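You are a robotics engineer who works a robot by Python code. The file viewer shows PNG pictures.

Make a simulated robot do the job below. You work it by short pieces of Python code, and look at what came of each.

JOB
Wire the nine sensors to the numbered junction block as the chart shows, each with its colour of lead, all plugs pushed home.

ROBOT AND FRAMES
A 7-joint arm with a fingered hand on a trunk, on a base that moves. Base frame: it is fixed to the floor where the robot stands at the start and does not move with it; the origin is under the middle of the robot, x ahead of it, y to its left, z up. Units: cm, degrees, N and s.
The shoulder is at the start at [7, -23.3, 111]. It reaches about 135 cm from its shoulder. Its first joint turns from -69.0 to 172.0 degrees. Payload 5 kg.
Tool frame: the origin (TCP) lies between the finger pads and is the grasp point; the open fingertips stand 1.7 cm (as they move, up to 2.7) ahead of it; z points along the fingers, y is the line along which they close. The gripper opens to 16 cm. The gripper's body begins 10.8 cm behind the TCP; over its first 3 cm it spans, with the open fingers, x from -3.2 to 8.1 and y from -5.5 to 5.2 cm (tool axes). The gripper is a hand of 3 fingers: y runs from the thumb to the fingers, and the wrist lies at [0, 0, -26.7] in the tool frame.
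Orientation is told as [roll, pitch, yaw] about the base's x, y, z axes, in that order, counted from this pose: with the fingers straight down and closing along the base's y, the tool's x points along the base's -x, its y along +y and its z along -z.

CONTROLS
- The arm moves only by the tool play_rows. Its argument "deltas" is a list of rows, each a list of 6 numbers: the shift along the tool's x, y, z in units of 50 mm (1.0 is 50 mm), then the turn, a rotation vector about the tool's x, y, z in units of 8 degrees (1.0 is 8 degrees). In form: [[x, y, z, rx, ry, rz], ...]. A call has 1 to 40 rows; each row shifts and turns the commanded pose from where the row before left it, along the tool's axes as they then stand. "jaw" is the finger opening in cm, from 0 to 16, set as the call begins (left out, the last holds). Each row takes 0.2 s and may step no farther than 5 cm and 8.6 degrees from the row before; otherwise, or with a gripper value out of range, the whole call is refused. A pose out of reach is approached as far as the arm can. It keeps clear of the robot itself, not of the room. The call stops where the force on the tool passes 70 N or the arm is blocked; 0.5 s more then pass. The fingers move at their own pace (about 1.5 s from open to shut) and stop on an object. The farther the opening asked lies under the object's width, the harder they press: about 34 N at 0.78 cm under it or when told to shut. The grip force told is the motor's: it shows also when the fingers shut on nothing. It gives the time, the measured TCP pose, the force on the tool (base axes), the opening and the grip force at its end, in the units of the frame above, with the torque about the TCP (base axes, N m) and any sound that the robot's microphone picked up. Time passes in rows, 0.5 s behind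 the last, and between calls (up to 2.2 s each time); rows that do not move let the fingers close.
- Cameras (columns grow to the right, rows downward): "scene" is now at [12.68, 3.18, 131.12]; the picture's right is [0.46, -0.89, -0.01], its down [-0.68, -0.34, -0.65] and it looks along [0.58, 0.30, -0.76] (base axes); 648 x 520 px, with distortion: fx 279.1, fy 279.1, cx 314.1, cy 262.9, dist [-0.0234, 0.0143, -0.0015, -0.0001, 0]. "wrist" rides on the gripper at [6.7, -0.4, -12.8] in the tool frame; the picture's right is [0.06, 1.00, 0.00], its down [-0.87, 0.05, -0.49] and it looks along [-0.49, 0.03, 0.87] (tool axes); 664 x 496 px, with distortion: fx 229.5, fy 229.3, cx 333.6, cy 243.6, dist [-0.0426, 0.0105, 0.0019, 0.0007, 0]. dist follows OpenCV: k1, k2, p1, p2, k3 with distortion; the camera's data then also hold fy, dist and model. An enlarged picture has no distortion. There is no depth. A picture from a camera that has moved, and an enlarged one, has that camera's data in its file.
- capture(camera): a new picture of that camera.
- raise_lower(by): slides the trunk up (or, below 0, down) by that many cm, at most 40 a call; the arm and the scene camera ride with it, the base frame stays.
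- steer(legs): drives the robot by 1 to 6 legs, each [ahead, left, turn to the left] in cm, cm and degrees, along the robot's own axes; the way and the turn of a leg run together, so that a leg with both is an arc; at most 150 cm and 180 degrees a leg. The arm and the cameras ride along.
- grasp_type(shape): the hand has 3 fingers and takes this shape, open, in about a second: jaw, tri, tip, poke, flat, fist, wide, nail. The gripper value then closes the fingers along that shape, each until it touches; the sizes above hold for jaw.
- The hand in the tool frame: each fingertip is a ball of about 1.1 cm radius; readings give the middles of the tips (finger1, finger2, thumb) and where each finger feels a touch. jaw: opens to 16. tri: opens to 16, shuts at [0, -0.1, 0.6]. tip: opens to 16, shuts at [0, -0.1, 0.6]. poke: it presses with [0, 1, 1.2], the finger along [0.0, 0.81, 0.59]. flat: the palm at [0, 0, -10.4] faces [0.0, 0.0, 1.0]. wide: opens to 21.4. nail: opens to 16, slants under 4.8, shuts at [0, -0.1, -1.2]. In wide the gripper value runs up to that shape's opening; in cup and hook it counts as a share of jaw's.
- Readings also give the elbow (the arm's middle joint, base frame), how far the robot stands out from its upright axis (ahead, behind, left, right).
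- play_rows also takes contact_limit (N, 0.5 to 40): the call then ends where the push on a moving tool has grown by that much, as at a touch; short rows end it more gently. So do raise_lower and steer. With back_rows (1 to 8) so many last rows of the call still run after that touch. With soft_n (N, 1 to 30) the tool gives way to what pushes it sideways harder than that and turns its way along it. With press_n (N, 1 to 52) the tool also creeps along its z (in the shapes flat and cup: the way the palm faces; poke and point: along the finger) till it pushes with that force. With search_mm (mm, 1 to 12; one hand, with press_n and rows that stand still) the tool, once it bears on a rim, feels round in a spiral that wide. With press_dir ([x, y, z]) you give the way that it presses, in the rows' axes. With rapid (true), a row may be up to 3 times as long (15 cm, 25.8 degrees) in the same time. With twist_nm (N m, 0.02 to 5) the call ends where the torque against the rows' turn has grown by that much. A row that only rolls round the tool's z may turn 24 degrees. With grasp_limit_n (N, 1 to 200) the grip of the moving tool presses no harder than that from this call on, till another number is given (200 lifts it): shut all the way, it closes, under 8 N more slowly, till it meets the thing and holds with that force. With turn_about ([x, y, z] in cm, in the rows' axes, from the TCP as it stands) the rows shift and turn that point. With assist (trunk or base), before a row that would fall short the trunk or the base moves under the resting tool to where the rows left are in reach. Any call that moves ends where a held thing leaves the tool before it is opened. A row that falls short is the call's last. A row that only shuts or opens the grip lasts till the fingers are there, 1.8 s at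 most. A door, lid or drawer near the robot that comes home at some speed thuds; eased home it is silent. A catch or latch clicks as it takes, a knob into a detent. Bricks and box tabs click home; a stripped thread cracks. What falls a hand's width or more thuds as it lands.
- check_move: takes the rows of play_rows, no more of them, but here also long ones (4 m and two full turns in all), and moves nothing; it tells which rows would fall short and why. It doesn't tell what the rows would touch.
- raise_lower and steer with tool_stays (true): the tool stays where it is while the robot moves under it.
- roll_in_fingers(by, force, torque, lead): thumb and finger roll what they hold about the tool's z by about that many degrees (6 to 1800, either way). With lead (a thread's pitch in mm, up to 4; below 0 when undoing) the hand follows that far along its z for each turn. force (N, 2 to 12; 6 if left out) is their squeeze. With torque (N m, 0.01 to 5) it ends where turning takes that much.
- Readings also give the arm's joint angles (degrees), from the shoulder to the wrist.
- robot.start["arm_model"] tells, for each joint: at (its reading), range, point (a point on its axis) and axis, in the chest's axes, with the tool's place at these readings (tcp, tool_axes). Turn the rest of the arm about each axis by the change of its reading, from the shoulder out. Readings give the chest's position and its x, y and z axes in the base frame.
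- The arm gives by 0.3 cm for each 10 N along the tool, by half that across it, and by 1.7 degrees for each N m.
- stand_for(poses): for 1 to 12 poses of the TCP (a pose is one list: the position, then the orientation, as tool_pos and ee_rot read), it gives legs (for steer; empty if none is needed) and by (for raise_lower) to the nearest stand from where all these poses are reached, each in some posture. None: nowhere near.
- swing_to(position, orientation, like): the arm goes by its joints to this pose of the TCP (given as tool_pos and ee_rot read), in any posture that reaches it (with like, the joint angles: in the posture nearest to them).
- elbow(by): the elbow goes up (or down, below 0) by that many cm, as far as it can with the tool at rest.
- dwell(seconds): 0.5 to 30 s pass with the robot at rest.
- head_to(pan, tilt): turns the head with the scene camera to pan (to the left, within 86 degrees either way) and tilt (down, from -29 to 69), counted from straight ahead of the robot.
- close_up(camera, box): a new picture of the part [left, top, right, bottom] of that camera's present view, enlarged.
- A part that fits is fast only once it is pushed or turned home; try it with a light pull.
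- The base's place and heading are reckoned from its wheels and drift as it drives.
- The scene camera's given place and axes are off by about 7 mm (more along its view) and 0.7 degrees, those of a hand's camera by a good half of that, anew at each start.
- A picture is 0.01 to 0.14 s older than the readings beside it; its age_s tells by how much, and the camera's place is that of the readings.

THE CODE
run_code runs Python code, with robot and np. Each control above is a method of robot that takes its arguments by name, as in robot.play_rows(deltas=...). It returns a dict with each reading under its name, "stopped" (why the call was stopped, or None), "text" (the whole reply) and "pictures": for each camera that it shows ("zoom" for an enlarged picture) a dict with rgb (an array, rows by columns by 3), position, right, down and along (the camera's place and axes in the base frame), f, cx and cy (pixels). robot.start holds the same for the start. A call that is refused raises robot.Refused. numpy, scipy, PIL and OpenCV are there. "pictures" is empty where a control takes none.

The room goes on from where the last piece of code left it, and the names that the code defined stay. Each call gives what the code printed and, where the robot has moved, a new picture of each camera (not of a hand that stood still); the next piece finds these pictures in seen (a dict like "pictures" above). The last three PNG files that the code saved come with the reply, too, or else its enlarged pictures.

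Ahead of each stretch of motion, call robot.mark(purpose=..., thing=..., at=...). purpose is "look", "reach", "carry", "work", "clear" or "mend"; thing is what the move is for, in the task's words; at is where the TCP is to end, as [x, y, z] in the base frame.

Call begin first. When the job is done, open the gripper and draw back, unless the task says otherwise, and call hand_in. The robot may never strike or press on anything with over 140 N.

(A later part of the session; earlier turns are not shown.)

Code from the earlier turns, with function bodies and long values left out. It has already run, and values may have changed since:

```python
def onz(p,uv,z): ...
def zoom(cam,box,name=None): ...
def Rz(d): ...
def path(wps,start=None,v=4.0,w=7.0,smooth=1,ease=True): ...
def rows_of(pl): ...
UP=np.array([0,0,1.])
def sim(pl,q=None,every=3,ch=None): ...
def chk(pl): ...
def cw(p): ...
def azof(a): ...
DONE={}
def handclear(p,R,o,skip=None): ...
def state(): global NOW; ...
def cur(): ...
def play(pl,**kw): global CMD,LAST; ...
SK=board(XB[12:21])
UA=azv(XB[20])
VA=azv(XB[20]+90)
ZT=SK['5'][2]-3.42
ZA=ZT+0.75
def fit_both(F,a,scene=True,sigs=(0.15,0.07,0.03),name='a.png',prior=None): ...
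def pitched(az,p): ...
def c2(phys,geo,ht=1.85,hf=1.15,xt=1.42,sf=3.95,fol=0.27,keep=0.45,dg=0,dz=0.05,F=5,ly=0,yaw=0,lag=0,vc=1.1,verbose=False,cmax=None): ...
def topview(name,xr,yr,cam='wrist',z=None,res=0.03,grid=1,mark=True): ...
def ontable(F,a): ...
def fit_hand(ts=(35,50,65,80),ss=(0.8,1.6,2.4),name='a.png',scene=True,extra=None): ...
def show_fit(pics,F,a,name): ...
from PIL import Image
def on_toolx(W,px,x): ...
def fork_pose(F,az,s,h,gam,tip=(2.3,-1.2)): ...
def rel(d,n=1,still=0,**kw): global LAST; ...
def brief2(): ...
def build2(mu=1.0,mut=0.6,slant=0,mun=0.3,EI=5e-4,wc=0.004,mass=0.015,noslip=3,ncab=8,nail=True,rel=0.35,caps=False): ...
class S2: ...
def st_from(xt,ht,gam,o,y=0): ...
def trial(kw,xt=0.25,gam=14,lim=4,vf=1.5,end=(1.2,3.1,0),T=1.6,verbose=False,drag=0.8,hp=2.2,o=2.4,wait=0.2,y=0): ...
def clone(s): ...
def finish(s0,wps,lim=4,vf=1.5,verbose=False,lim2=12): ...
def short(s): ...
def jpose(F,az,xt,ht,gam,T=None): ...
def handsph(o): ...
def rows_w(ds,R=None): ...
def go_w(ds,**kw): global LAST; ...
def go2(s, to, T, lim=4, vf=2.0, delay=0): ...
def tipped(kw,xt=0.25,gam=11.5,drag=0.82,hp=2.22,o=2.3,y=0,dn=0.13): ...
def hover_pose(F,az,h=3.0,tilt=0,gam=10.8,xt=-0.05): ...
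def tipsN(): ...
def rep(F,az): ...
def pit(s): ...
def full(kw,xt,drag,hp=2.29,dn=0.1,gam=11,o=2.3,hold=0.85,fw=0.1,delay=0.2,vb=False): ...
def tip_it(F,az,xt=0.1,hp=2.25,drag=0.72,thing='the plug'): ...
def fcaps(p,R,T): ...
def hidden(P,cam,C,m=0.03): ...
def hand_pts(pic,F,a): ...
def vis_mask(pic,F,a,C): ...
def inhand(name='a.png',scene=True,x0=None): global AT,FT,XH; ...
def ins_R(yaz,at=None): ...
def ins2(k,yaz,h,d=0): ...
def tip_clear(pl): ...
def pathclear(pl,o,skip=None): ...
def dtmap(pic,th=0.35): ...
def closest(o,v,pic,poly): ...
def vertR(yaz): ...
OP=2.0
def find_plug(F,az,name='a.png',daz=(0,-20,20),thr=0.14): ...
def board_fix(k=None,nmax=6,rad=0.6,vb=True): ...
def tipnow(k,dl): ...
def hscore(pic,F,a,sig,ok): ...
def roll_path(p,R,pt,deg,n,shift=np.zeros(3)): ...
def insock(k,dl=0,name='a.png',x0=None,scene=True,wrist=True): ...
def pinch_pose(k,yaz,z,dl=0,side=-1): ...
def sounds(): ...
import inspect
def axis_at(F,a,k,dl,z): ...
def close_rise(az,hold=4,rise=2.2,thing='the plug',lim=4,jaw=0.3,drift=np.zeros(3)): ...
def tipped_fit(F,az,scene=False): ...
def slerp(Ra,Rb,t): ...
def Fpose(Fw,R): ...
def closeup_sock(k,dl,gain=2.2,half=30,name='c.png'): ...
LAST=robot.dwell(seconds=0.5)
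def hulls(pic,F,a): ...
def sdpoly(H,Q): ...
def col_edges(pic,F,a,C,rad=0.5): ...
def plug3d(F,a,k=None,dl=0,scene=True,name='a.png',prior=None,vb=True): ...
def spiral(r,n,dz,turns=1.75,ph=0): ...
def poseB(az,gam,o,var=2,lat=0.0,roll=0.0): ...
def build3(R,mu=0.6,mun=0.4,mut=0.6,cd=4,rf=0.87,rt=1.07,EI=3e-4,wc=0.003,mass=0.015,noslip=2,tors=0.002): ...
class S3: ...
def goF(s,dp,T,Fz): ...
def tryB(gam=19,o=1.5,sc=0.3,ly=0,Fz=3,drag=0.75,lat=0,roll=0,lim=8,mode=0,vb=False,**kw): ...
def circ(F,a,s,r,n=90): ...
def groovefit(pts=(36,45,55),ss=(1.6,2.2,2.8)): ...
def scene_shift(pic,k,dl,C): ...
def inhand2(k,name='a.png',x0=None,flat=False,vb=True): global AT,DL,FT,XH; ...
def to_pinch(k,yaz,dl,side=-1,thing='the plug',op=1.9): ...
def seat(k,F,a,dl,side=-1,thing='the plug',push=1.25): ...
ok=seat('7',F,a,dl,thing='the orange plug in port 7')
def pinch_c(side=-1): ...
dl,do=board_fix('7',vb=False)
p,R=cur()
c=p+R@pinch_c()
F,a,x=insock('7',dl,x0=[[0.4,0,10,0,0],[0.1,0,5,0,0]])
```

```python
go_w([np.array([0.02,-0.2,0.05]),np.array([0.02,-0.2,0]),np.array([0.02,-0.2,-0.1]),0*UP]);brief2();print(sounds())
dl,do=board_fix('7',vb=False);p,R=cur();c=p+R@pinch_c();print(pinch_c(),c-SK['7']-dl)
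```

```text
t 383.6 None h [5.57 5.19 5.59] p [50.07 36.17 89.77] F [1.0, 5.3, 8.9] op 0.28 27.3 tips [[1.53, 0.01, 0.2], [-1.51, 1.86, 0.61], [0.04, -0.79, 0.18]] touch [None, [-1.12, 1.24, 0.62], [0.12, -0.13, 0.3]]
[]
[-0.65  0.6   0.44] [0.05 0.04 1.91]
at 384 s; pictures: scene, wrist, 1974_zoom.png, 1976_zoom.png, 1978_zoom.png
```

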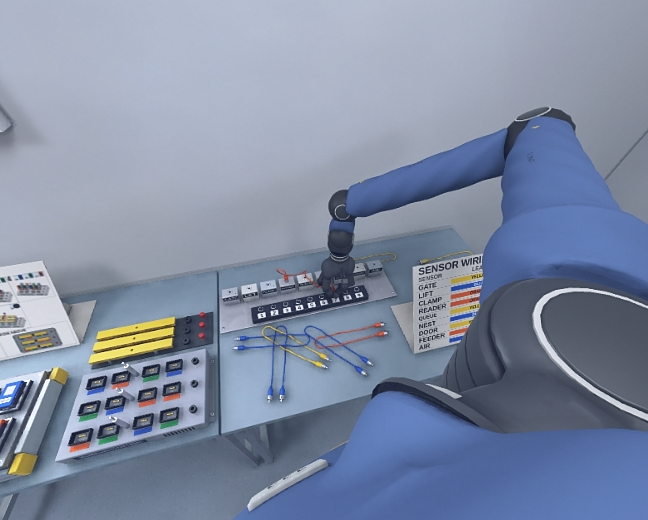

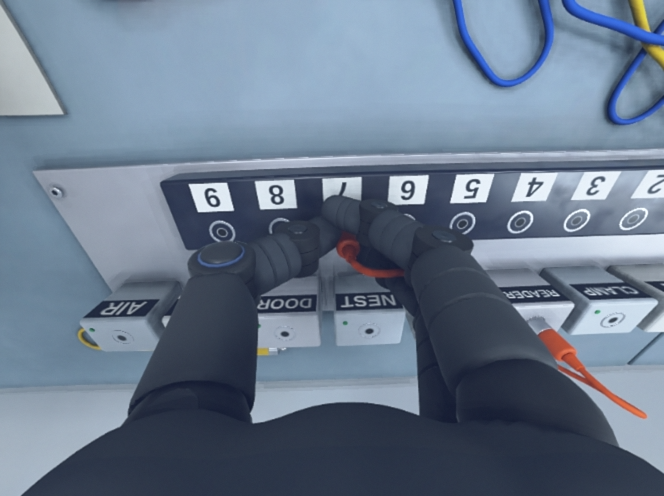

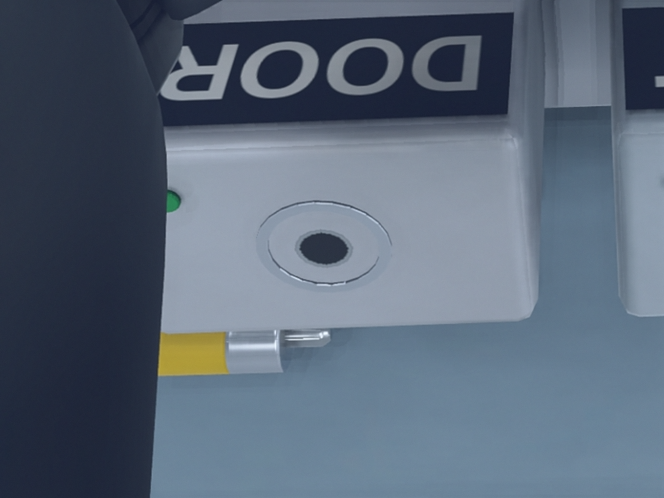

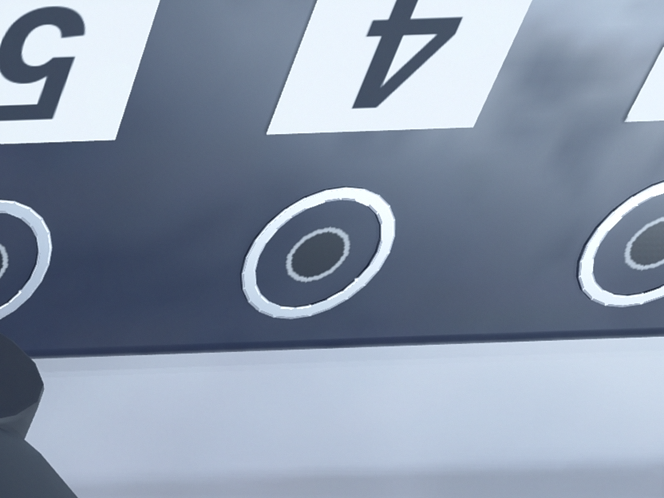

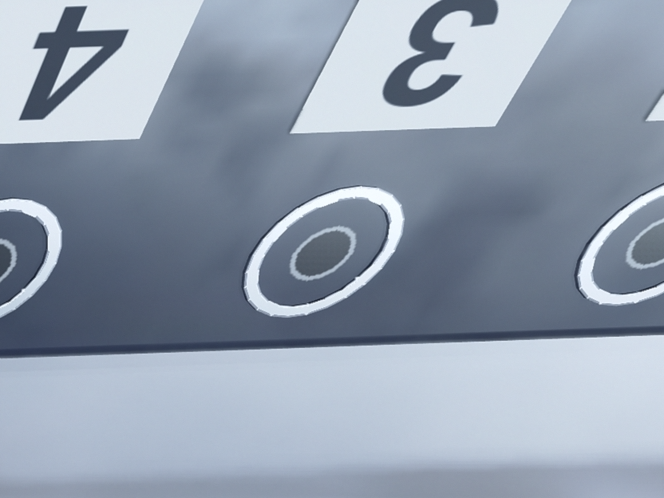

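```python
go_w([np.array([0.0,0.05,-0.17]),np.array([0,0.05,-0.17]),0*UP]);brief2();print(sounds())
dl,do=board_fix('7',vb=False);p,R=cur();c=p+R@pinch_c();print(pinch_c(),c-SK['7']-dl);F,a,x=insock('7',dl,x0=[[0.3,0,3,0,0],[0.0,0,0,0,0]])
```

```text
t 384.3 None h [5.31 4.93 5.32] p [50.17 36.28 89.51] F [0.9, 2.5, 12.9] op 0.28 27.7 tips [[1.53, 0.01, 0.2], [-1.51, 1.86, 0.61], [0.04, -0.79, 0.18]] touch [None, [-1.12, 1.16, 0.64], [0.14, -0.08, 0.26]]
['heard: snap']
[-0.64  0.59  0.43] [0.03 0.05 1.73]
in 7 : gap -0.17 lean u 1.9 v 4.7 off 0.02 0.00 score 0.38 scene shift [-0.07  0.06  0.04]
at 384 s; pictures: scene, wrist, a.png
```

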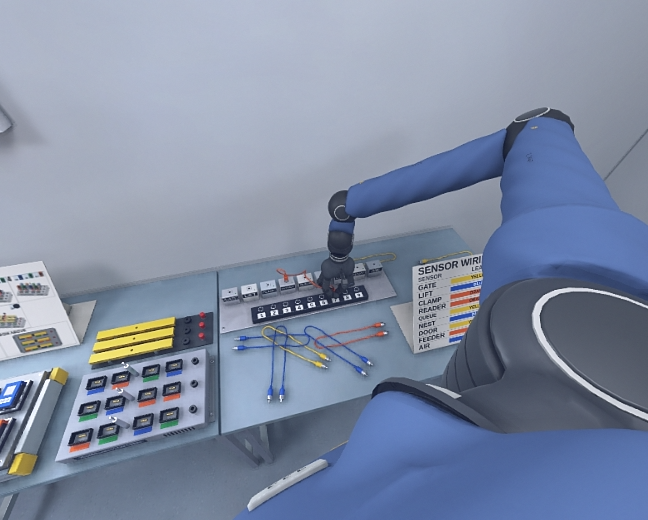

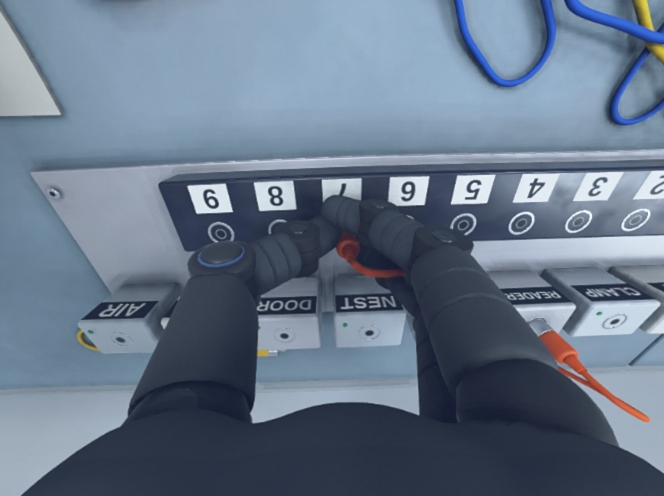

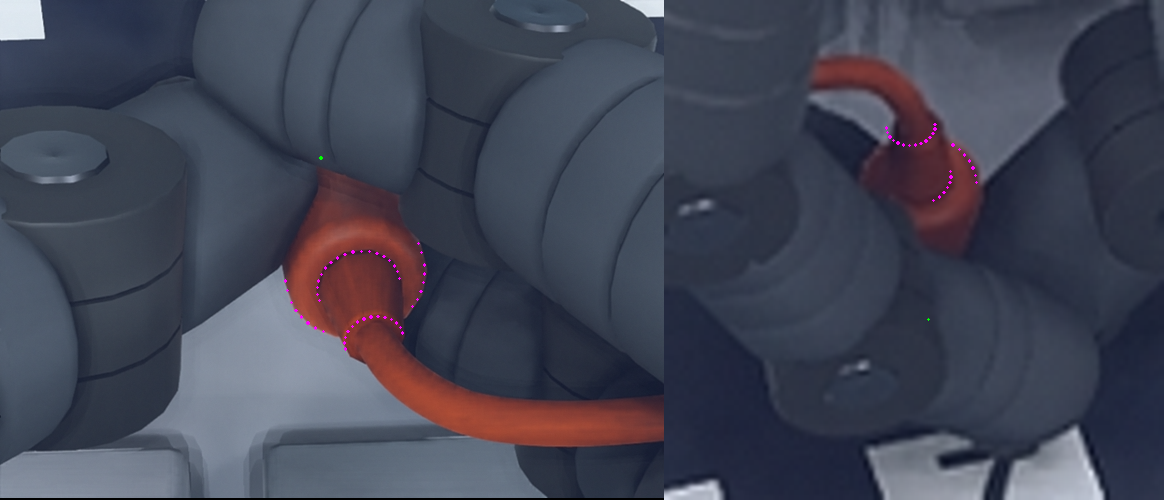

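```python
def pull_test(thing):
    f=LAST.get('mean force',LAST['ft_force']);u=max(f[2],0)/20+0.55;lat=np.array([f[0],f[1],0])/40;p=cur()[0]
    robot.mark(purpose='work',thing='light pull on '+thing,at=list(map(float,p+UP*0.2)))
    go_w([UP*u*0.45+lat,UP*u*0.35,UP*u*0.2,0*UP,0*UP]);q=cur()[0];f=LAST.get('mean force',LAST['ft_force']);print('pull',f,'rose',round(q[2]-p[2],2),LAST['stopped'],sounds());return f[2]
fz=pull_test('the orange plug in port 7')
if fz<-2:
    DONE['7']='o';p,R=cur();robot.mark(purpose='clear',thing='orange plug in port 7',at=list(map(float,p+UP*9)))
    go_w([0*UP,0*UP,UP*0.3,UP*1.5,UP*3,UP*3,UP*1.5],jaw=OP);brief2()
    dl,do=board_fix('7',vb=False);F,a,x=insock('7',dl,x0=[[0.3,0,0,0,0],[0,0,0,0,0]])
    Image.fromarray(NOW['rgb'].astype(np.uint8)).resize((1328,992),Image.BICUBIC).save('w.png')
    zoom('scene',[200,215,440,407],'s.png')
```

```text
pull [2.29, 3.77, -1.41] rose 0.35 None []
at 385 s; pictures: scene, wrist
```

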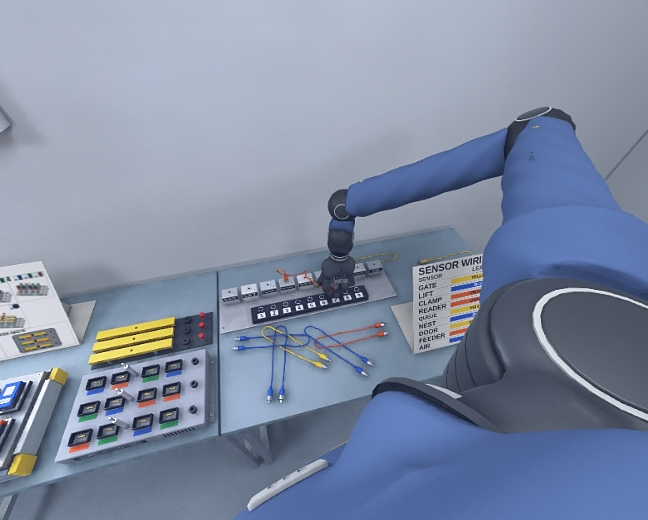

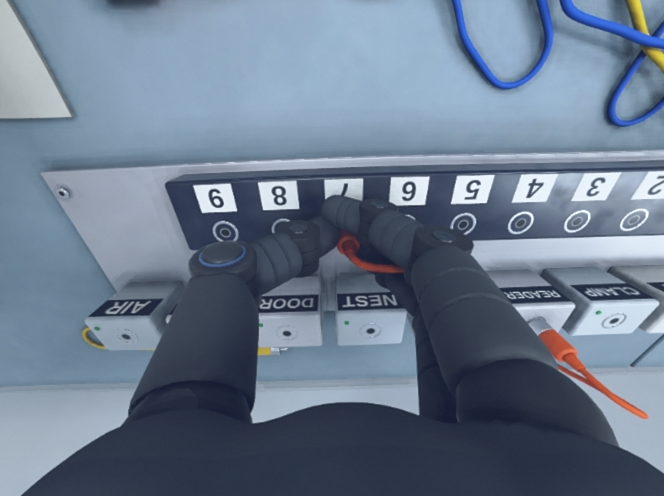

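```python
go_w([UP*0.25+np.array([0.04,0.06,0]),0*UP,0*UP]);fz=LAST['mean force'][2];print(LAST['mean force'],sounds())
def pull_test(thing):
    f=LAST.get('mean force',LAST['ft_force']);u=max(f[2],0)/20+0.8;lat=np.array([f[0],f[1],0])/40;p=cur()[0]
    robot.mark(purpose='work',thing='light pull on '+thing,at=list(map(float,p+UP*0.2)))
    go_w([UP*u*0.45+lat,UP*u*0.35,UP*u*0.2,0*UP,0*UP]);q=cur()[0];f=LAST.get('mean force',LAST['ft_force']);print('pull',f,'rose',round(q[2]-p[2],2),LAST['stopped'],sounds());return f[2]
if fz<-2:
    DONE['7']='o';p,R=cur();robot.mark(purpose='clear',thing='orange plug in port 7',at=list(map(float,p+UP*9)))
    go_w([0*UP,0*UP,UP*0.3,UP*1.5,UP*3,UP*3,UP*1.5],jaw=OP);brief2()
    dl,do=board_fix('7',vb=False);F,a,x=insock('7',dl,x0=[[0.3,0,0,0,0],[0,0,0,0,0]])
    Image.fromarray(NOW['rgb'].astype(np.uint8)).resize((1328,992),Image.BICUBIC).save('w.png')
    zoom('scene',[200,215,440,407],'s.png')
```

```text
[2.37, 2.95, -4.38] []
t 389.2 None h [15.28 15.32 15.36] p [49.93 36.25 99.86] F [-0.4, 0.1, -0.1] op 2.08 0.0 tips [[1.48, 1.97, 0.59], [-1.53, 2.17, 0.56], [-0.06, -2.24, 0.5]] touch None
in 7 : gap 0.08 lean u -2.6 v 3.1 off 0.02 -0.00 score 0.95 scene shift [-0.04  0.11 -0.02]
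at 389 s; pictures: scene, wrist, a.png, w.png, s.png
```

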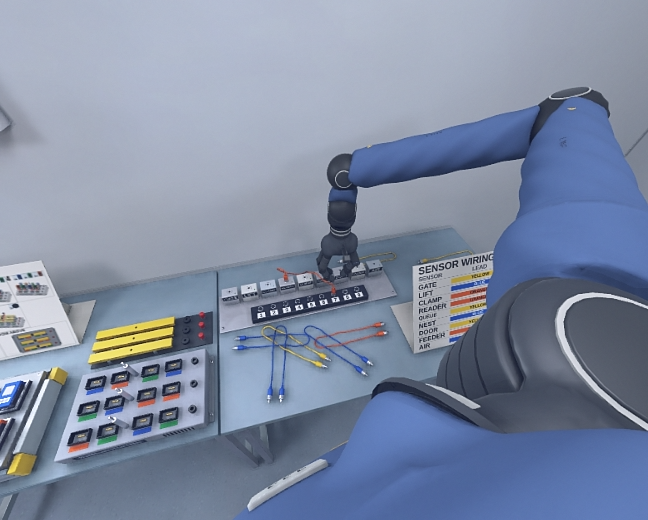

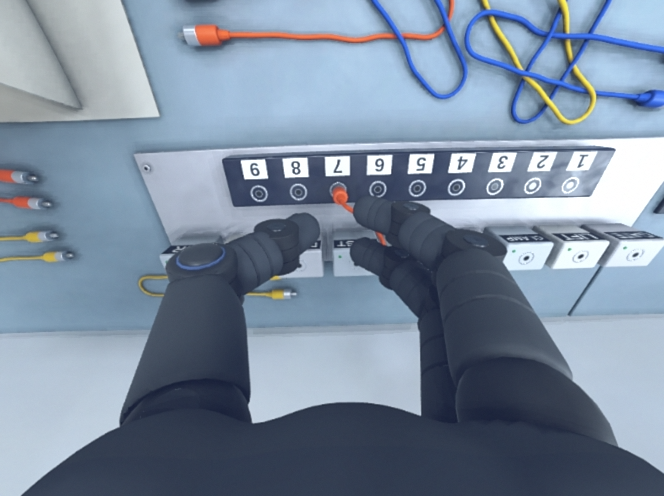

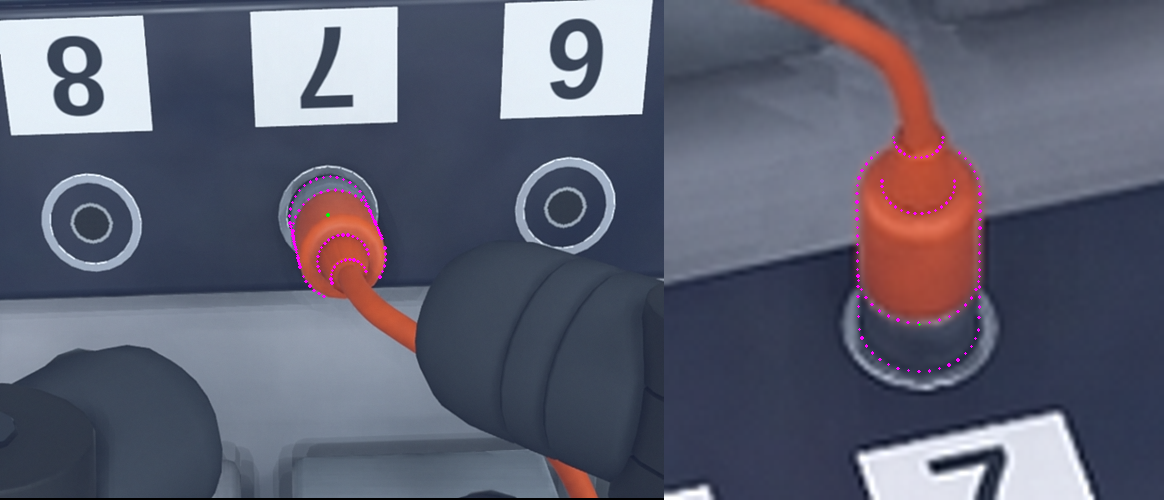

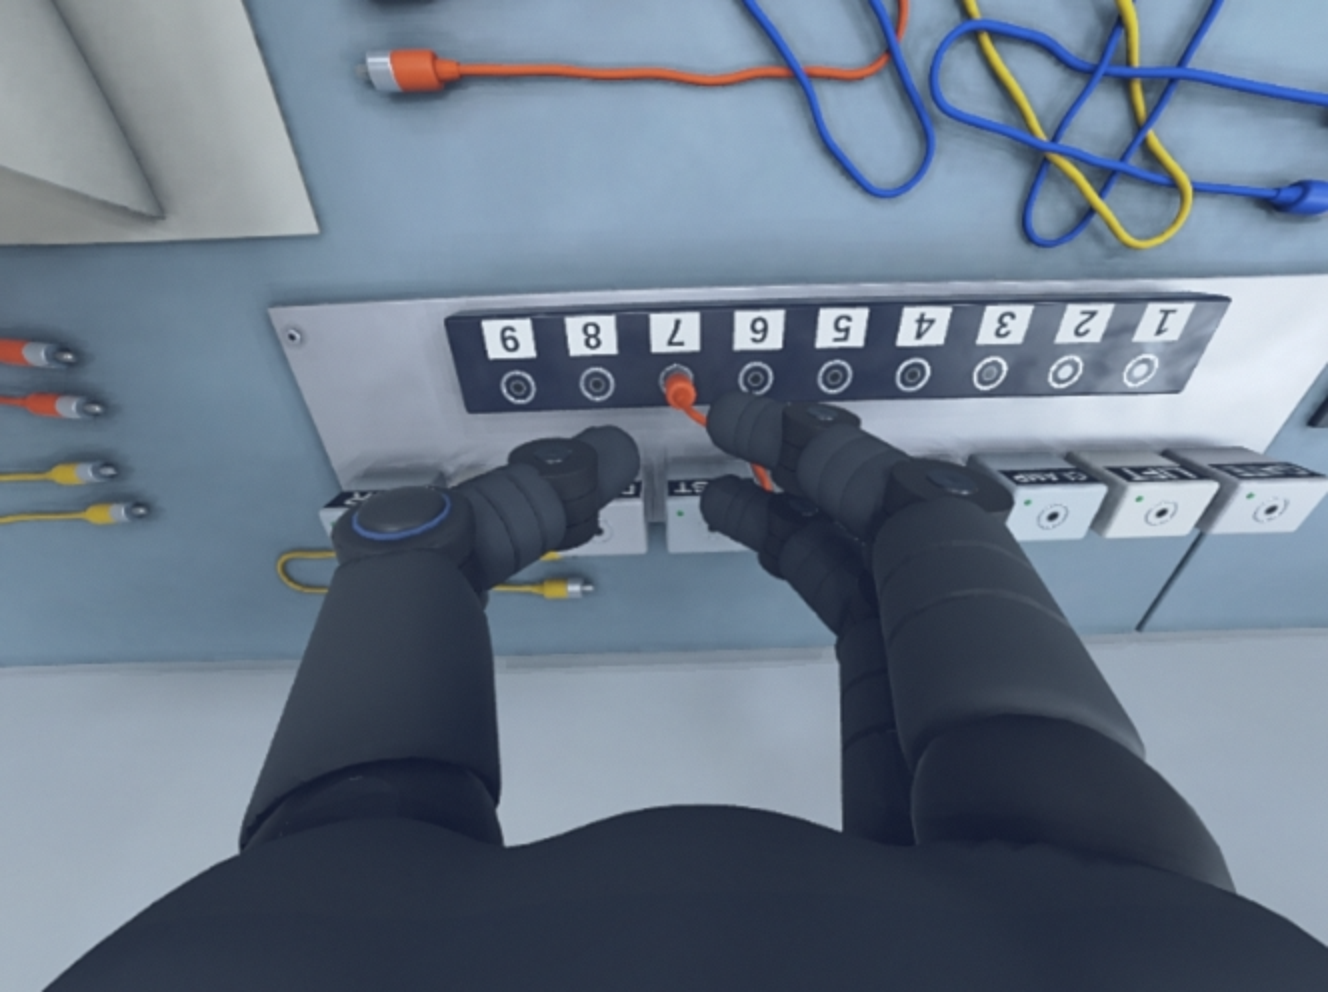

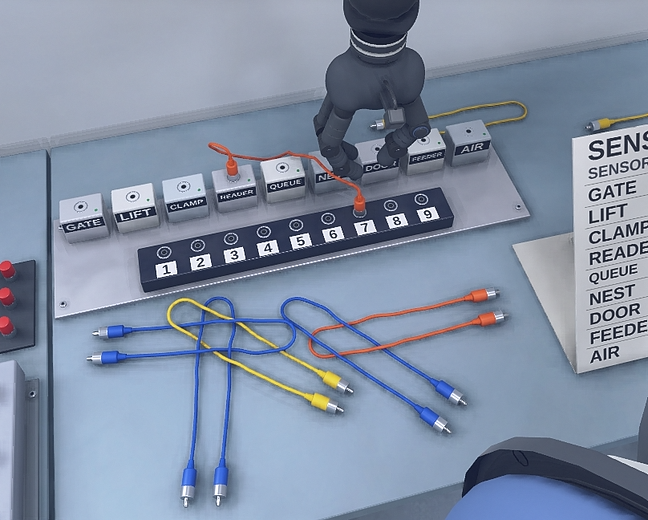

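```python
COL='y';Wp=cw(NOW);Q=SK['QUEUE']
def uv_(X): return np.round([(X-Q)@UA,(X-Q)@VA],1)
pz=cw(zoom('wrist',[200,280,360,400],'b.png'))
A=onz(Wp,(291,294),ZA);print(A,uv_(A))
for px in ((280,331),(340,330),(600,317)): print([uv_(onz(Wp,(px[0],px[1]+d),ZT)) for d in (-2,0,4)])
FY1,AY1=find_plug([69.0,31.2,ZA],96,daz=(0,),thr=0.05)
ph,Rh=hover_pose(FY1,AY1,h=2.2,gam=11.5,xt=0.1);print(handclear(ph,Rh,2.0),uv_(ph+Rh@np.array([8.1,0,-12.3])))
```

```text
[69.1  31.12 84.75] [  9.3 -17. ]
[array([ 18.4, -20.3]), array([ 19. , -20.4]), array([ 20.1, -20.6])]
[array([18.6, -9.2]), array([19.2, -9.2]), array([20.3, -9.2])]
[array([17.8, 39.8]), array([18.4, 40.1]), array([19.5, 40.7])]
plug [69.04 31.09 84.75] az 96.8 score 0.23 u 9.3
{'table': 0.19, 'wall': -0.34, 'sens': 4.07, 'block': 13.15, 'chart': 24.7, 'plugs': 16.29} [ 17.3 -21.4]
at 389 s; pictures: b.png, a.png
```

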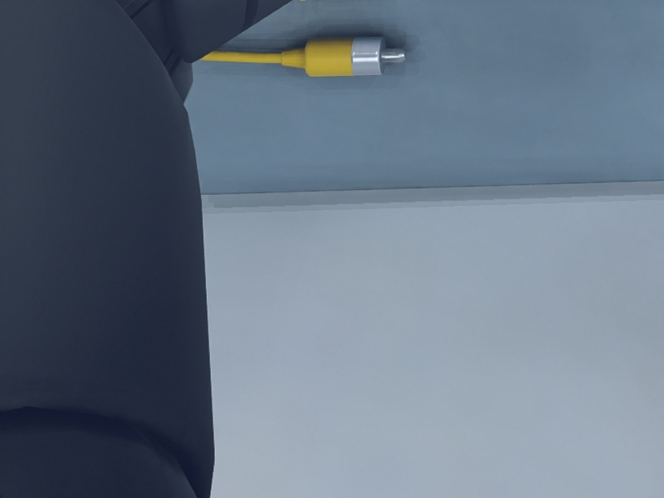

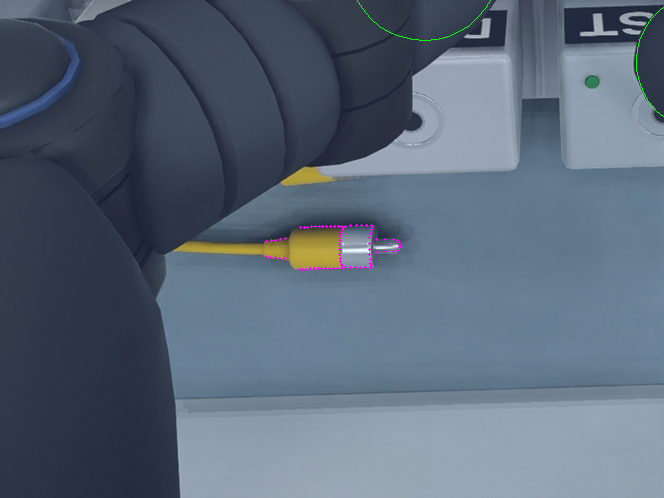

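```python
def yaw_of(R): return azof(R[:,1])
def turn_path(wps,dyaw,v=4.0,w=7.5,start=None):
    """like path() but turning the long or short way about the vertical by dyaw degrees in all; wps are positions, the last a pose"""
    p,R=start or cur();pe,Re=wps[-1];P=[p]+[np.array(q,float) for q in wps[:-1]]+[pe];L=np.r_[0,np.cumsum([np.linalg.norm(P[i+1]-P[i]) for i in range(len(P)-1)])]
    n=max(4,int(abs(dyaw)/25)+1);ts=np.unique(np.r_[np.linspace(0,1,n+1)[1:],L[1:]/L[-1]].round(4));Rb=Rz(-dyaw)@Re
    W=[(np.array([np.interp(t*L[-1],L,np.array(P)[:,k]) for k in range(3)]),Rz(dyaw*t)@slerp(R,Rb,t)) for t in ts]
    return path(W,start=(p,R),v=v,w=w)
def dyaw_to(Re,lo=-15,R=None):
    y0=(yaw_of(cur()[1] if R is None else R)-lo)%360+lo;y1=(yaw_of(Re)-lo)%360+lo;return y1-y0
def fastrows(pl):
    return pl
F1,AZ1=np.array([64.9,30.9,ZA]),101.5
ph,Rh=hover_pose(F1,AZ1,h=8.5,gam=11.5,xt=0.1);p,R=cur()
pl=turn_path([(p+ph)/2+UP*3.5,(ph+UA*0.5,Rh)],dyaw_to(Rh),w=8.2);print(len(pl),pathclear(pl,2.0));chk(pl);sim(pl,every=5)
```

```text
26 {'table': 6.49, 'wall': 2.98, 'sens': 1.5, 'block': 8.76, 'chart': 13.98, 'plugs': 6.63}
every row is in reach
fingertips at the last pose, as now bent (base frame): [[67.8, 27.5, 91.6], [64.8, 26.8, 91.6], [65.5, 31.3, 92.4]]
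0 [49.9 36.2 99.9] [  94.   72. -114.  117.  -71.   -8.   72.] e0.0 elb [ 38.  -2. 150.] ([40.5, 31.9, 27.6, 22.0], 24.9)
5 [53.3 34.6 99.8] [  96.   71. -116.  113.  -71.   -8.   33.] e0.0 elb [ 38.  -2. 151.] ([41.0, 32.4, 27.9, 22.2], 22.4)
10 [57.1 32.8 99.7] [  96.   72. -116.  110.  -69.   -9.  -11.] e0.0 elb [ 38.  -3. 150.] ([41.1, 32.2, 27.6, 22.6], 20.1)
15 [60.2 31.4 97.5] [  92.   74. -114.  106.  -64.   -9.  -57.] e0.0 elb [ 36.  -4. 149.] ([40.0, 30.0, 25.8, 22.9], 17.6)
20 [63.1 30.1 94.9] [  87.   75. -110.   99.  -59.   -2. -103.] e0.0 elb [ 36.  -5. 148.] ([38.7, 28.6, 25.5, 23.9], 14.5)
25 [65.8 28.9 92.6] [  84.   72. -110.   89.  -59.    7. -144.] e0.0 elb [ 38.  -2. 147.] ([37.2, 28.7, 28.1, 26.8], 10.8)
at 389 s; pictures: scene, wrist
```

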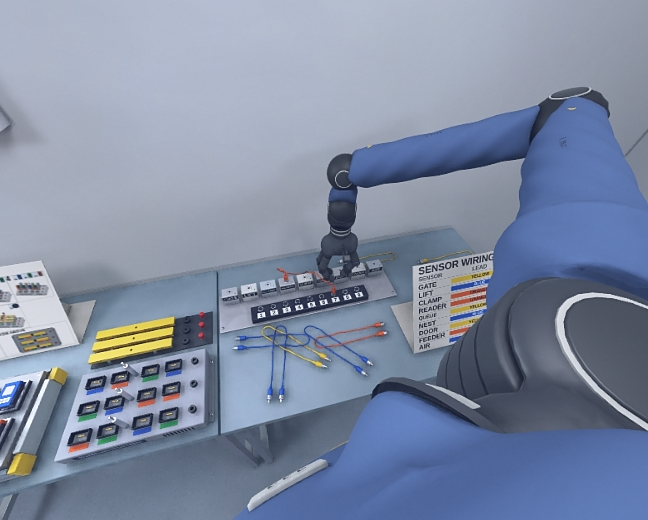

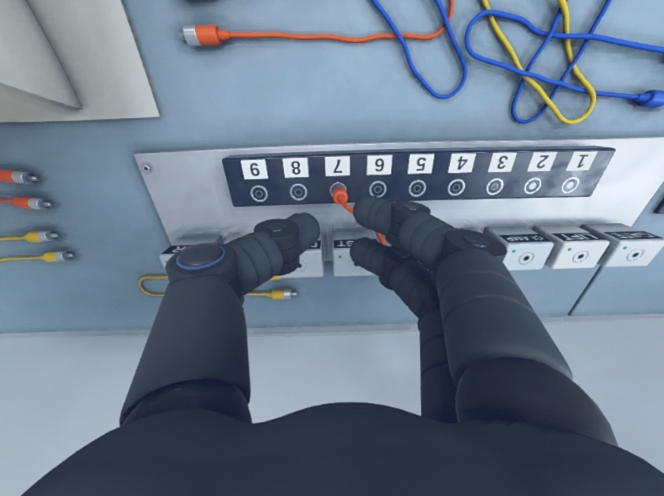

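```python
robot.mark(purpose='reach',thing='yellow lead for QUEUE, first plug',at=list(map(float,ph-UP*6.3)))
play(pl,jaw=OP);F1,AZ1=find_plug(F1,AZ1,daz=(0,-10,10))
for h in (3.1,2.15): print(handclear(*hover_pose(F1,AZ1,h=h,gam=11.5,xt=0.1),2.0))
```

```text
t 394.8 stop None pos [66.04 29.   92.47] err [ 0.22  0.15 -0.13] ang 0.3 F [-0.7, 0.1, -0.4] open 2.08 grip 0.1 q [93.1, 70.7, -121.9, 90.6, -54.6, 8.2, -141.8] elb [37.96, -1.59, 149.43]
    torque: [0.0, 0.01, 0.01] | fingertips: [[1.48, 1.97, 0.59], [-1.53, 2.17, 0.56], [-0.06, -2.24, 0.5]] | joints allow a turn about the tool's z of: [320.0, -30.0]
plug [64.98 30.94 84.75] az 101.2 score 0.24 u 5.2
{'table': 1.09, 'wall': 3.41, 'sens': 0.71, 'block': 9.42, 'chart': 21.42, 'plugs': 12.43}
{'table': 0.14, 'wall': 3.41, 'sens': 0.71, 'block': 9.42, 'chart': 21.31, 'plugs': 12.22}
at 395 s; pictures: scene, wrist, a.png
```

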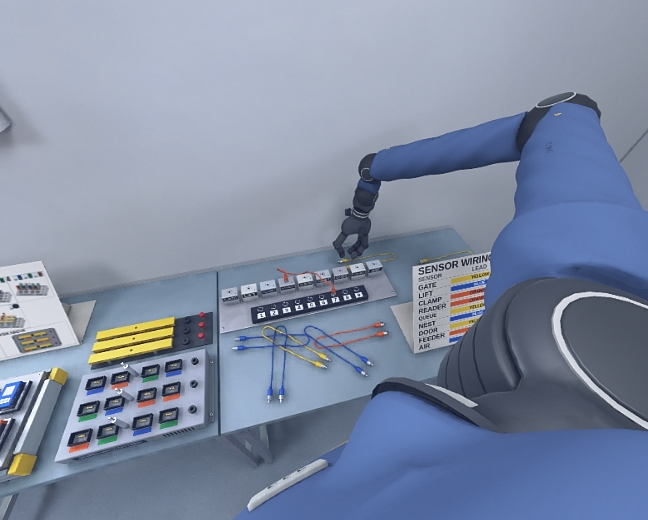

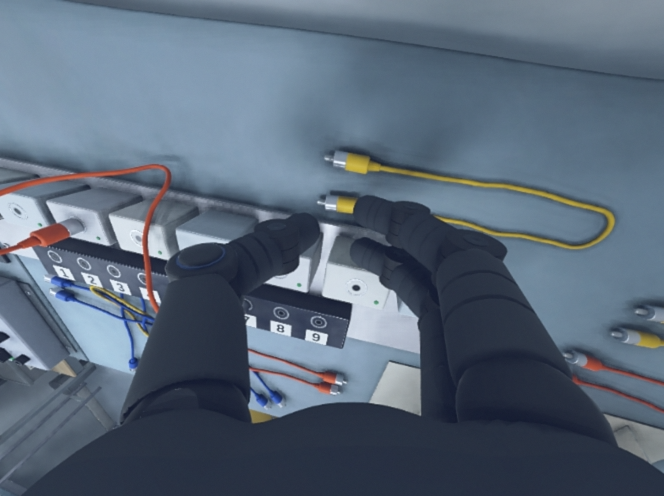

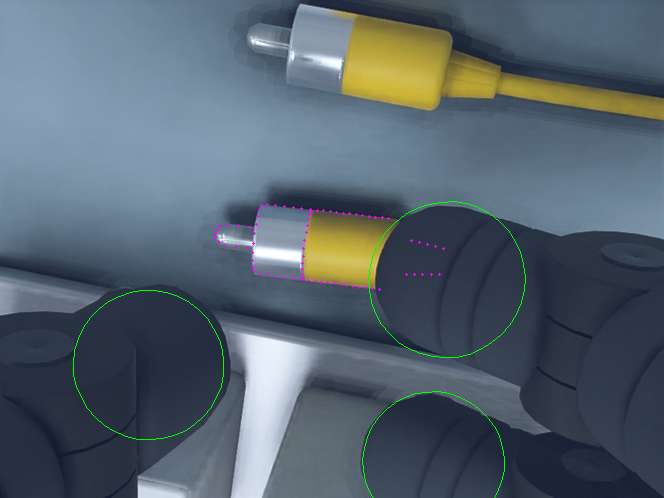

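```python
def descend(F,az,tilt=0):
    ph,Rh=hover_pose(F,az,h=3.1,tilt=tilt,gam=11.5,xt=0.1);play(path([(ph,Rh)],v=2.2,w=6))
    F,az=find_plug(F,az,daz=(0,),thr=0.13);rep(F,az)
    d=(yaw_of(cur()[1])-az-180+180)%360-180;print('yaw off %.1f'%d)
    return F,az,d
def pick(F,az,thing,tilt=0,lim=2.8,scene=False,drift=np.zeros(3)):
    global F1,AZ1
    F,az,d=descend(F,az,tilt);F1,AZ1=F,az
    if abs(d)>3.5: play(path([hover_pose(F,az,h=3.1,tilt=tilt,gam=11.5,xt=0.1)],v=1,w=4))
    ok=tip_it(F,az,thing=thing);Ft,at,x0,x1=tipped_fit(F,az);pt=np.degrees(np.arcsin(-at[2]))
    if not ok or pt<21 or abs(x1)>0.35: print('NOT closing');return False
    close_rise(az,thing=thing,lim=lim,drift=drift)
    if LAST['stopped'] is None: inhand(name='b.png',scene=scene);return True
    return False
print(pick(F1,AZ1,'the yellow plug for QUEUE'))
```

```text
t 396.0 stop None pos [65.42 28.78 87.25] err [ 0.02 -0.05  0.05] ang 0.3 F [0.5, 0.3, 0.3] open 2.08 grip 0.0 q [87.8, 68.9, -122.0, 88.2, -49.8, 7.9, -141.6] elb [39.11, -0.27, 147.62]
    torque: [0.0, -0.01, -0.01] | fingertips: [[1.48, 1.97, 0.59], [-1.53, 2.17, 0.56], [-0.06, -2.24, 0.5]] | joints allow a turn about the tool's z of: [320.0, -30.0]
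plug [64.96 30.85 84.75] az 101.4 score 0.23 u 5.2
  ahead [-4.08 -4.08  0.13] side [-1.53  1.47 -0.04] h [2.28 2.3  3.15]
yaw off -0.0
t 397.7 None h [1.59 1.59 2.43] p [65.33 29.67 86.52] F [-0.4, 0.7, 4.4] op 1.96 0.2 tips [[1.48, 1.97, 0.59], [-1.53, 2.17, 0.56], [-0.06, -2.24, 0.5]] touch [None, None, [0.05, -1.65, 1.31]]
  ahead [-3.2  -3.2   1.02] side [-1.63  1.37 -0.14] h [1.55 1.56 2.42]
plug F [65.03 31.27 84.68] a [-0.19  0.84 -0.51] pitch 30.4 az 103.0 score 0.24 | tool F [ 0.02 -1.28  2.1 ] a [-0.02 -0.76  0.65] | s [3.48 3.59 0.31] rad [1.69 1.95 1.84]
tool x of face 0.02, of rear 0.08
t 400.6 None h [3.71 3.79 4.38] p [65.17 29.89 88.51] F [-0.25, 0.1, -0.2] op 1.08 3.0 tips [[1.49, 1.21, 0.6], [-1.55, 1.33, 0.51], [0.01, -1.84, 0.47]] touch [[0.75, 0.92, 0.47], [-0.63, 0.88, 0.39], [-0.06, -0.85, 1.09]]
in hand: s_f 2.83 d 0.70 pitch 52.9 side -0.02 tilt 0.5 scene shift [0. 0.] score 0.37 | F [ 0.   -0.99  2.39] s [2.74 2.91 1.02]
True
at 401 s; pictures: scene, wrist, a.png, b.png
```

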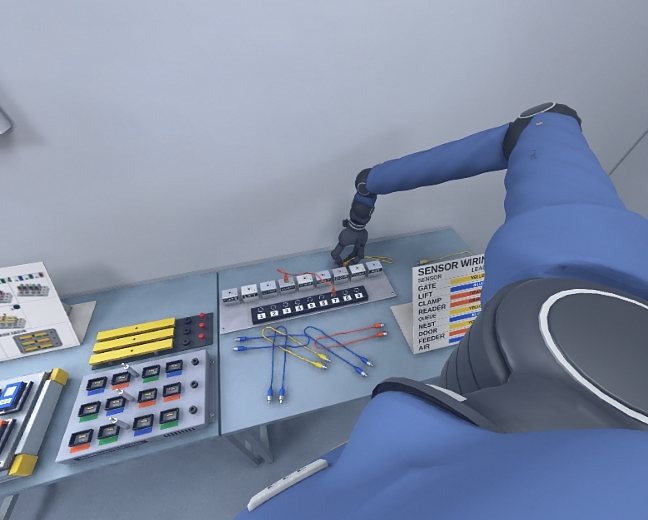

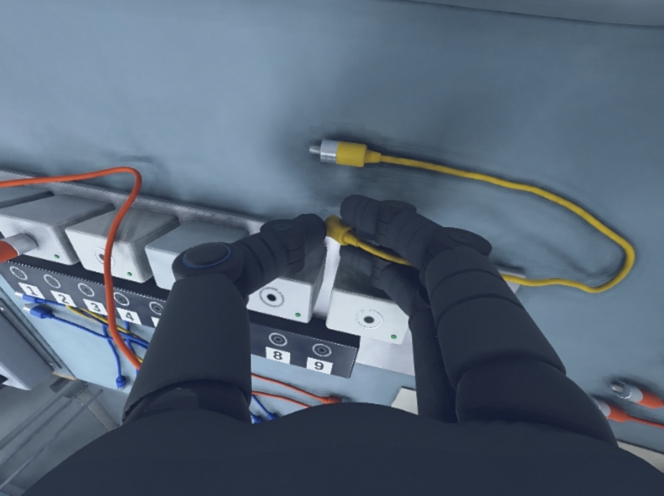

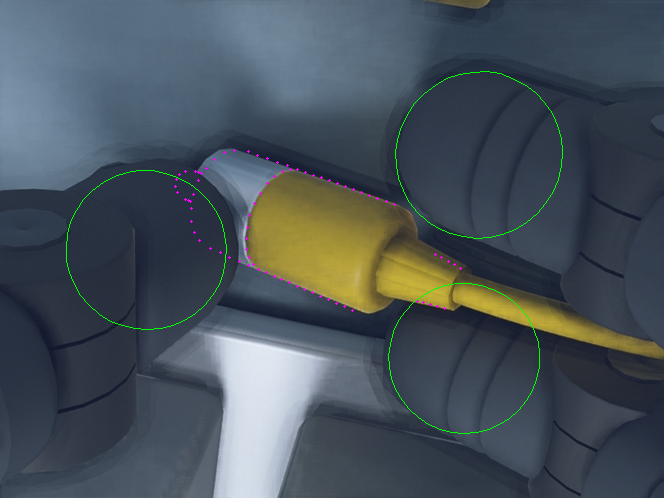

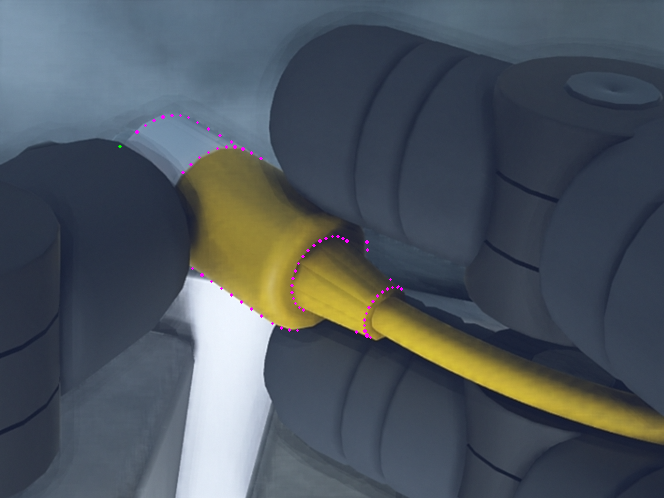

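```python
def carry(k,yaz,via,thing,h=1.9,lim=3.2,pitch=None,dyaw=None,v=2.4,w=5.5,go=True):
    global FT,AT
    p,R=cur();Fw=p+R@FT
    if pitch:
        t=np.radians(pitch);fm=FT-AT*XH[0];AT=np.array([0,-np.cos(t),np.sin(t)]);FT=fm+AT*XH[0]
    H=ins2(k,yaz,h);P=[Fw]+[np.array(q,float) for q in via]+[SK[k]+UP*h];L=np.r_[0,np.cumsum([np.linalg.norm(P[i+1]-P[i]) for i in range(len(P)-1)])]
    dy=dyaw_to(H[1]) if dyaw is None else dyaw;Rb=Rz(-dy)@H[1];t0,t1=L[1]*0.5/L[-1],L[-2]/L[-1];ts=np.unique(np.r_[np.linspace(0,1,int(abs(dy)/25)+2)[1:],L[1:]/L[-1]].round(4));W=[]
    for t in ts:
        u=np.clip((t-t0)/(max(t1,0.85)-t0),0,1);W.append(Fpose([np.interp(t*L[-1],L,np.array(P)[:,j]) for j in range(3)],Rz(dy*u)@slerp(R,Rb,u)))
    pl=path(W,v=v,w=w);pc=pathclear(pl,0.6);print(len(pl),'rows, turn %.0f'%dy,pc,'pin',tip_clear(pl));r=robot.check_move(deltas=rows_of(pl)[:40]);print(r['text'].split('\n')[0]);sim(pl,every=max(4,len(pl)//3))
    if not go or 'every row is in reach' not in r['text'] or min(pc.values())<0.1: print('NOT moved');return None
    robot.mark(purpose='carry',thing=thing,at=list(map(float,H[0])));play(pl,grasp_limit_n=lim);brief2()
    if LAST['stopped'] is None: return inhand2(k,x0=[XH[0]-0.1,XH[1]-0.1,pitch or XH[2],0,0])
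def P_(u,v,z): return np.r_[(SK['QUEUE']+UA*u+VA*v)[:2],z]
p,R=cur();Fw=p+R@FT
tip=carry('QUEUE',303,[Fw+UP*4+UA*0.8,P_(5,-12,94),P_(1,-2,94)],'yellow plug to QUEUE',pitch=58,lim=3.5)
```

```text
13 rows, turn 22 {'table': 2.52, 'wall': 2.98, 'sens': 0.57, 'block': 7.12, 'chart': 21.89, 'plugs': 1.92} pin 0.95
every row is in reach
0 [65.2 29.9 88.5] [  86.   69. -119.   88.  -51.    8. -142.] e0.0 elb [ 40.  -0. 147.] ([37.5, 26.8, 26.9, 26.6], 11.3)
4 [65.  33.2 95.1] [  91.   65. -116.   94.  -67.   -3. -139.] e0.0 elb [ 42.   3. 149.] ([39.3, 32.5, 31.9, 29.4], 11.4)
8 [61.1 41.1 96.6] [  96.   49. -125.  101.  -77.  -15. -125.] e0.0 elb [ 48.  17. 152.] ([42.2, 38.2, 38.6, 33.8], 15.9)
12 [57.4 47.4 94.5] [  98.   32. -137.  102.  -76.  -15. -112.] e0.0 elb [ 50.  33. 154.] ([47.0, 44.9, 44.8, 39.0], 19.8)
t 403.3 stop None pos [57.35 47.46 94.51] err [-0.06  0.03  0.03] ang 0.4 F [-0.1, -0.8, 0.2] open 0.6 grip 3.0 q [95.6, 34.5, -132.0, 103.0, -80.5, -17.6, -111.8] elb [49.79, 30.9, 152.64]
    torque: [-0.01, 0.02, -0.03] | fingertips: [[1.5, 0.95, 0.67], [-1.51, 1.06, 0.55], [-0.07, -1.55, 0.39]] | touch: [[0.67, 0.57, 0.32], [-0.77, 0.73, 0.45], [-0.09, -0.58, 0.95]] | joints allow a turn about the tool's z of: [280.0, -60.0]
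t 403.3 None h [10.44 10.59  9.36] p [57.33 47.49 94.51] F [-0.1, -0.8, 0.2] op 0.6 3.0 tips [[1.5, 0.95, 0.67], [-1.51, 1.06, 0.55], [-0.07, -1.55, 0.39]] touch [[0.67, 0.57, 0.32], [-0.77, 0.73, 0.45], [-0.09, -0.58, 0.95]]
tip [-0.2  -0.06  0.84] lean [-0.7  2.4] | s_f 2.64 d 0.56 pitch 60.7 side -0.04 tilt -0.8 score 0.30 s [2.58 2.7  1.58] stereo 55 deg, rings 3 dl [ 0.12 -0.04  0.05]
at 409 s; pictures: scene, wrist, a.png
```

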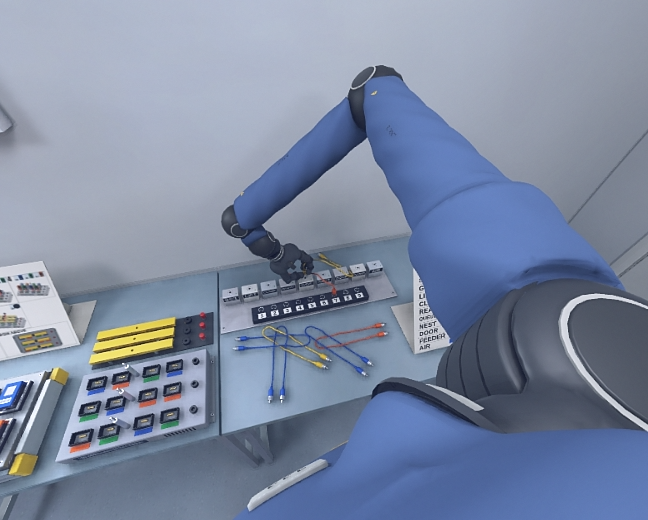

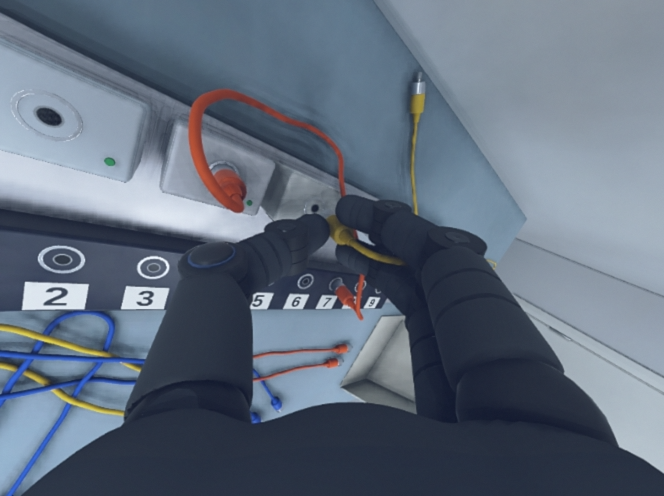

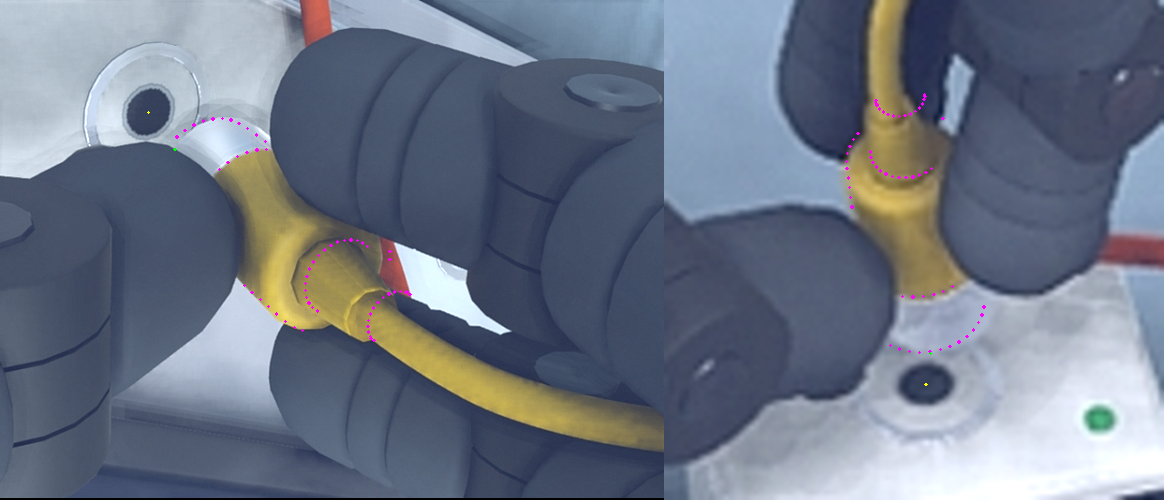

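```python
tip=inhand2('QUEUE',x0=[2.7,0.6,66,0,0])
```

```text
tip [ 0.02 -0.34  0.73] lean [-4.8  6.9] | s_f 2.73 d 0.60 pitch 66.7 side -0.07 tilt 0.2 score 0.45 s [2.64 2.81 1.92] stereo 55 deg, rings 3 dl [ 0.12 -0.03  0.05]
at 416 s; pictures: a.png
```

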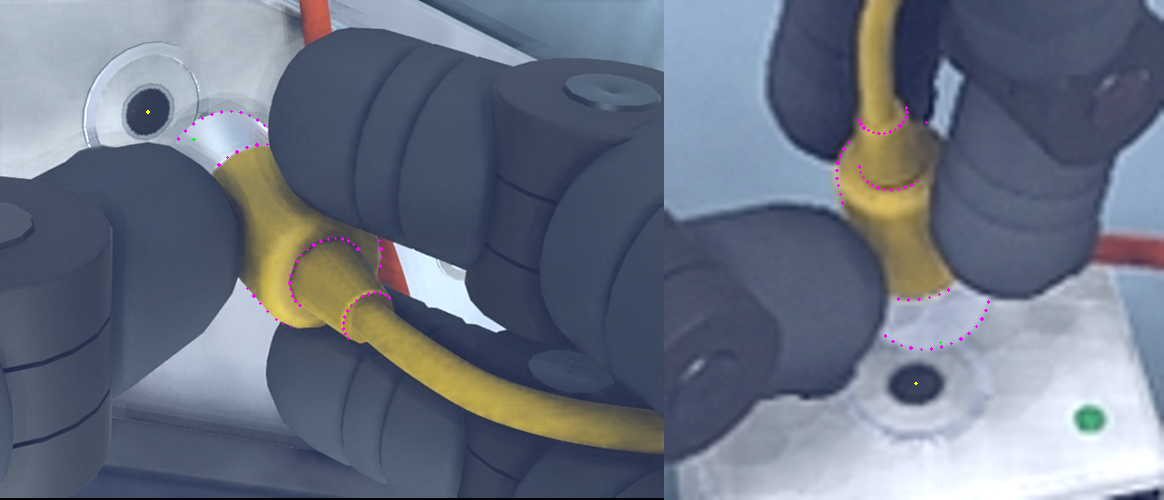

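```python
src_=inspect.getsource(inhand2).replace("c=[opt(x0+[ds,0,0,0,0],0.1) for ds in (0,-0.35)];x=max(c,key=lambda z:z[1])[0]","c=[opt(opt(x0+[ds,0,dp,0,0],0.1)[0],0.04) for ds,dp in ((0,0),(-0.35,0),(0,6),(0,-6))];x=max(c,key=lambda z:z[1])[0]").replace("for sig in (0.05,0.03,0.03)","for sig in (0.04,0.03)")
exec(src_)
def enter(k,yaz,thing,depth=0.6):
    A=ins2(k,yaz,1.15,DL);robot.mark(purpose='work',thing='start '+thing,at=list(map(float,A[0]-UP*0.7)))
    play(path([A],v=0.6,w=4,ease=False)+[A]);tip=inhand2(k)
    if np.linalg.norm(tip[:2])>0.3 or tip[2]<-0.02: print('off, not entering');return None
    s0=XH[0];go_w([-tip*[1,1,0]-UP*max(tip[2]-0.1,0),-UP*(0.1+depth)*0.35,-UP*(0.1+depth)*0.35,-UP*(0.1+depth)*0.3,0*UP,0*UP],grasp_limit_n=4.5,contact_limit=6);brief2()
    tip=inhand2(k,name='b.png');print('slid %.2f'%(s0-XH[0]));return tip
tip=enter('QUEUE',303,'the yellow plug in QUEUE')
```

```text
t 416.9 stop None pos [57.76 47.52 93.89] err [ 0.11  0.18 -0.21] ang 0.4 F [-0.1, 0.4, 0.4] open 0.56 grip 3.8 q [96.2, 40.2, -129.9, 103.4, -74.5, -15.5, -119.8] elb [49.32, 25.62, 153.11]
    torque: [0.01, -0.01, -0.01] | fingertips: [[1.5, 0.95, 0.67], [-1.51, 1.06, 0.55], [-0.07, -1.55, 0.39]] | touch: [[0.71, 0.64, 0.39], [-0.72, 0.78, 0.5], [-0.08, -0.55, 0.82]] | joints allow a turn about the tool's z of: [290.0, -50.0]
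tip [ 0.08 -0.    0.13] lean [0.2 0.3] | s_f 2.70 d 0.61 pitch 66.7 side -0.06 tilt 0.1 score 0.49 s [2.62 2.78 1.89] stereo 55 deg, rings 3 dl [-0.    0.11 -0.03]
t 419.0 None h [9.28 9.28 8.52] p [57.8  47.57 93.43] F [-0.45, 0.43, 2.89] op 0.48 4.3 tips [[1.51, 0.81, 0.51], [-1.5, 0.97, 0.59], [0.01, -1.43, 0.37]] touch [[0.73, 0.62, 0.53], [-0.68, 0.8, 0.43], [-0.06, -0.49, 0.81]]
tip [ 0.02  0.01 -0.23] lean [1.2 0.8] | s_f 2.52 d 0.42 pitch 66.6 side -0.04 tilt -1.1 score 0.44 s [2.55 2.48 1.76] stereo 55 deg, rings 3 dl [0.24 0.12 0.02]
slid 0.18
at 419 s; pictures: scene, wrist, a.png, b.png
```

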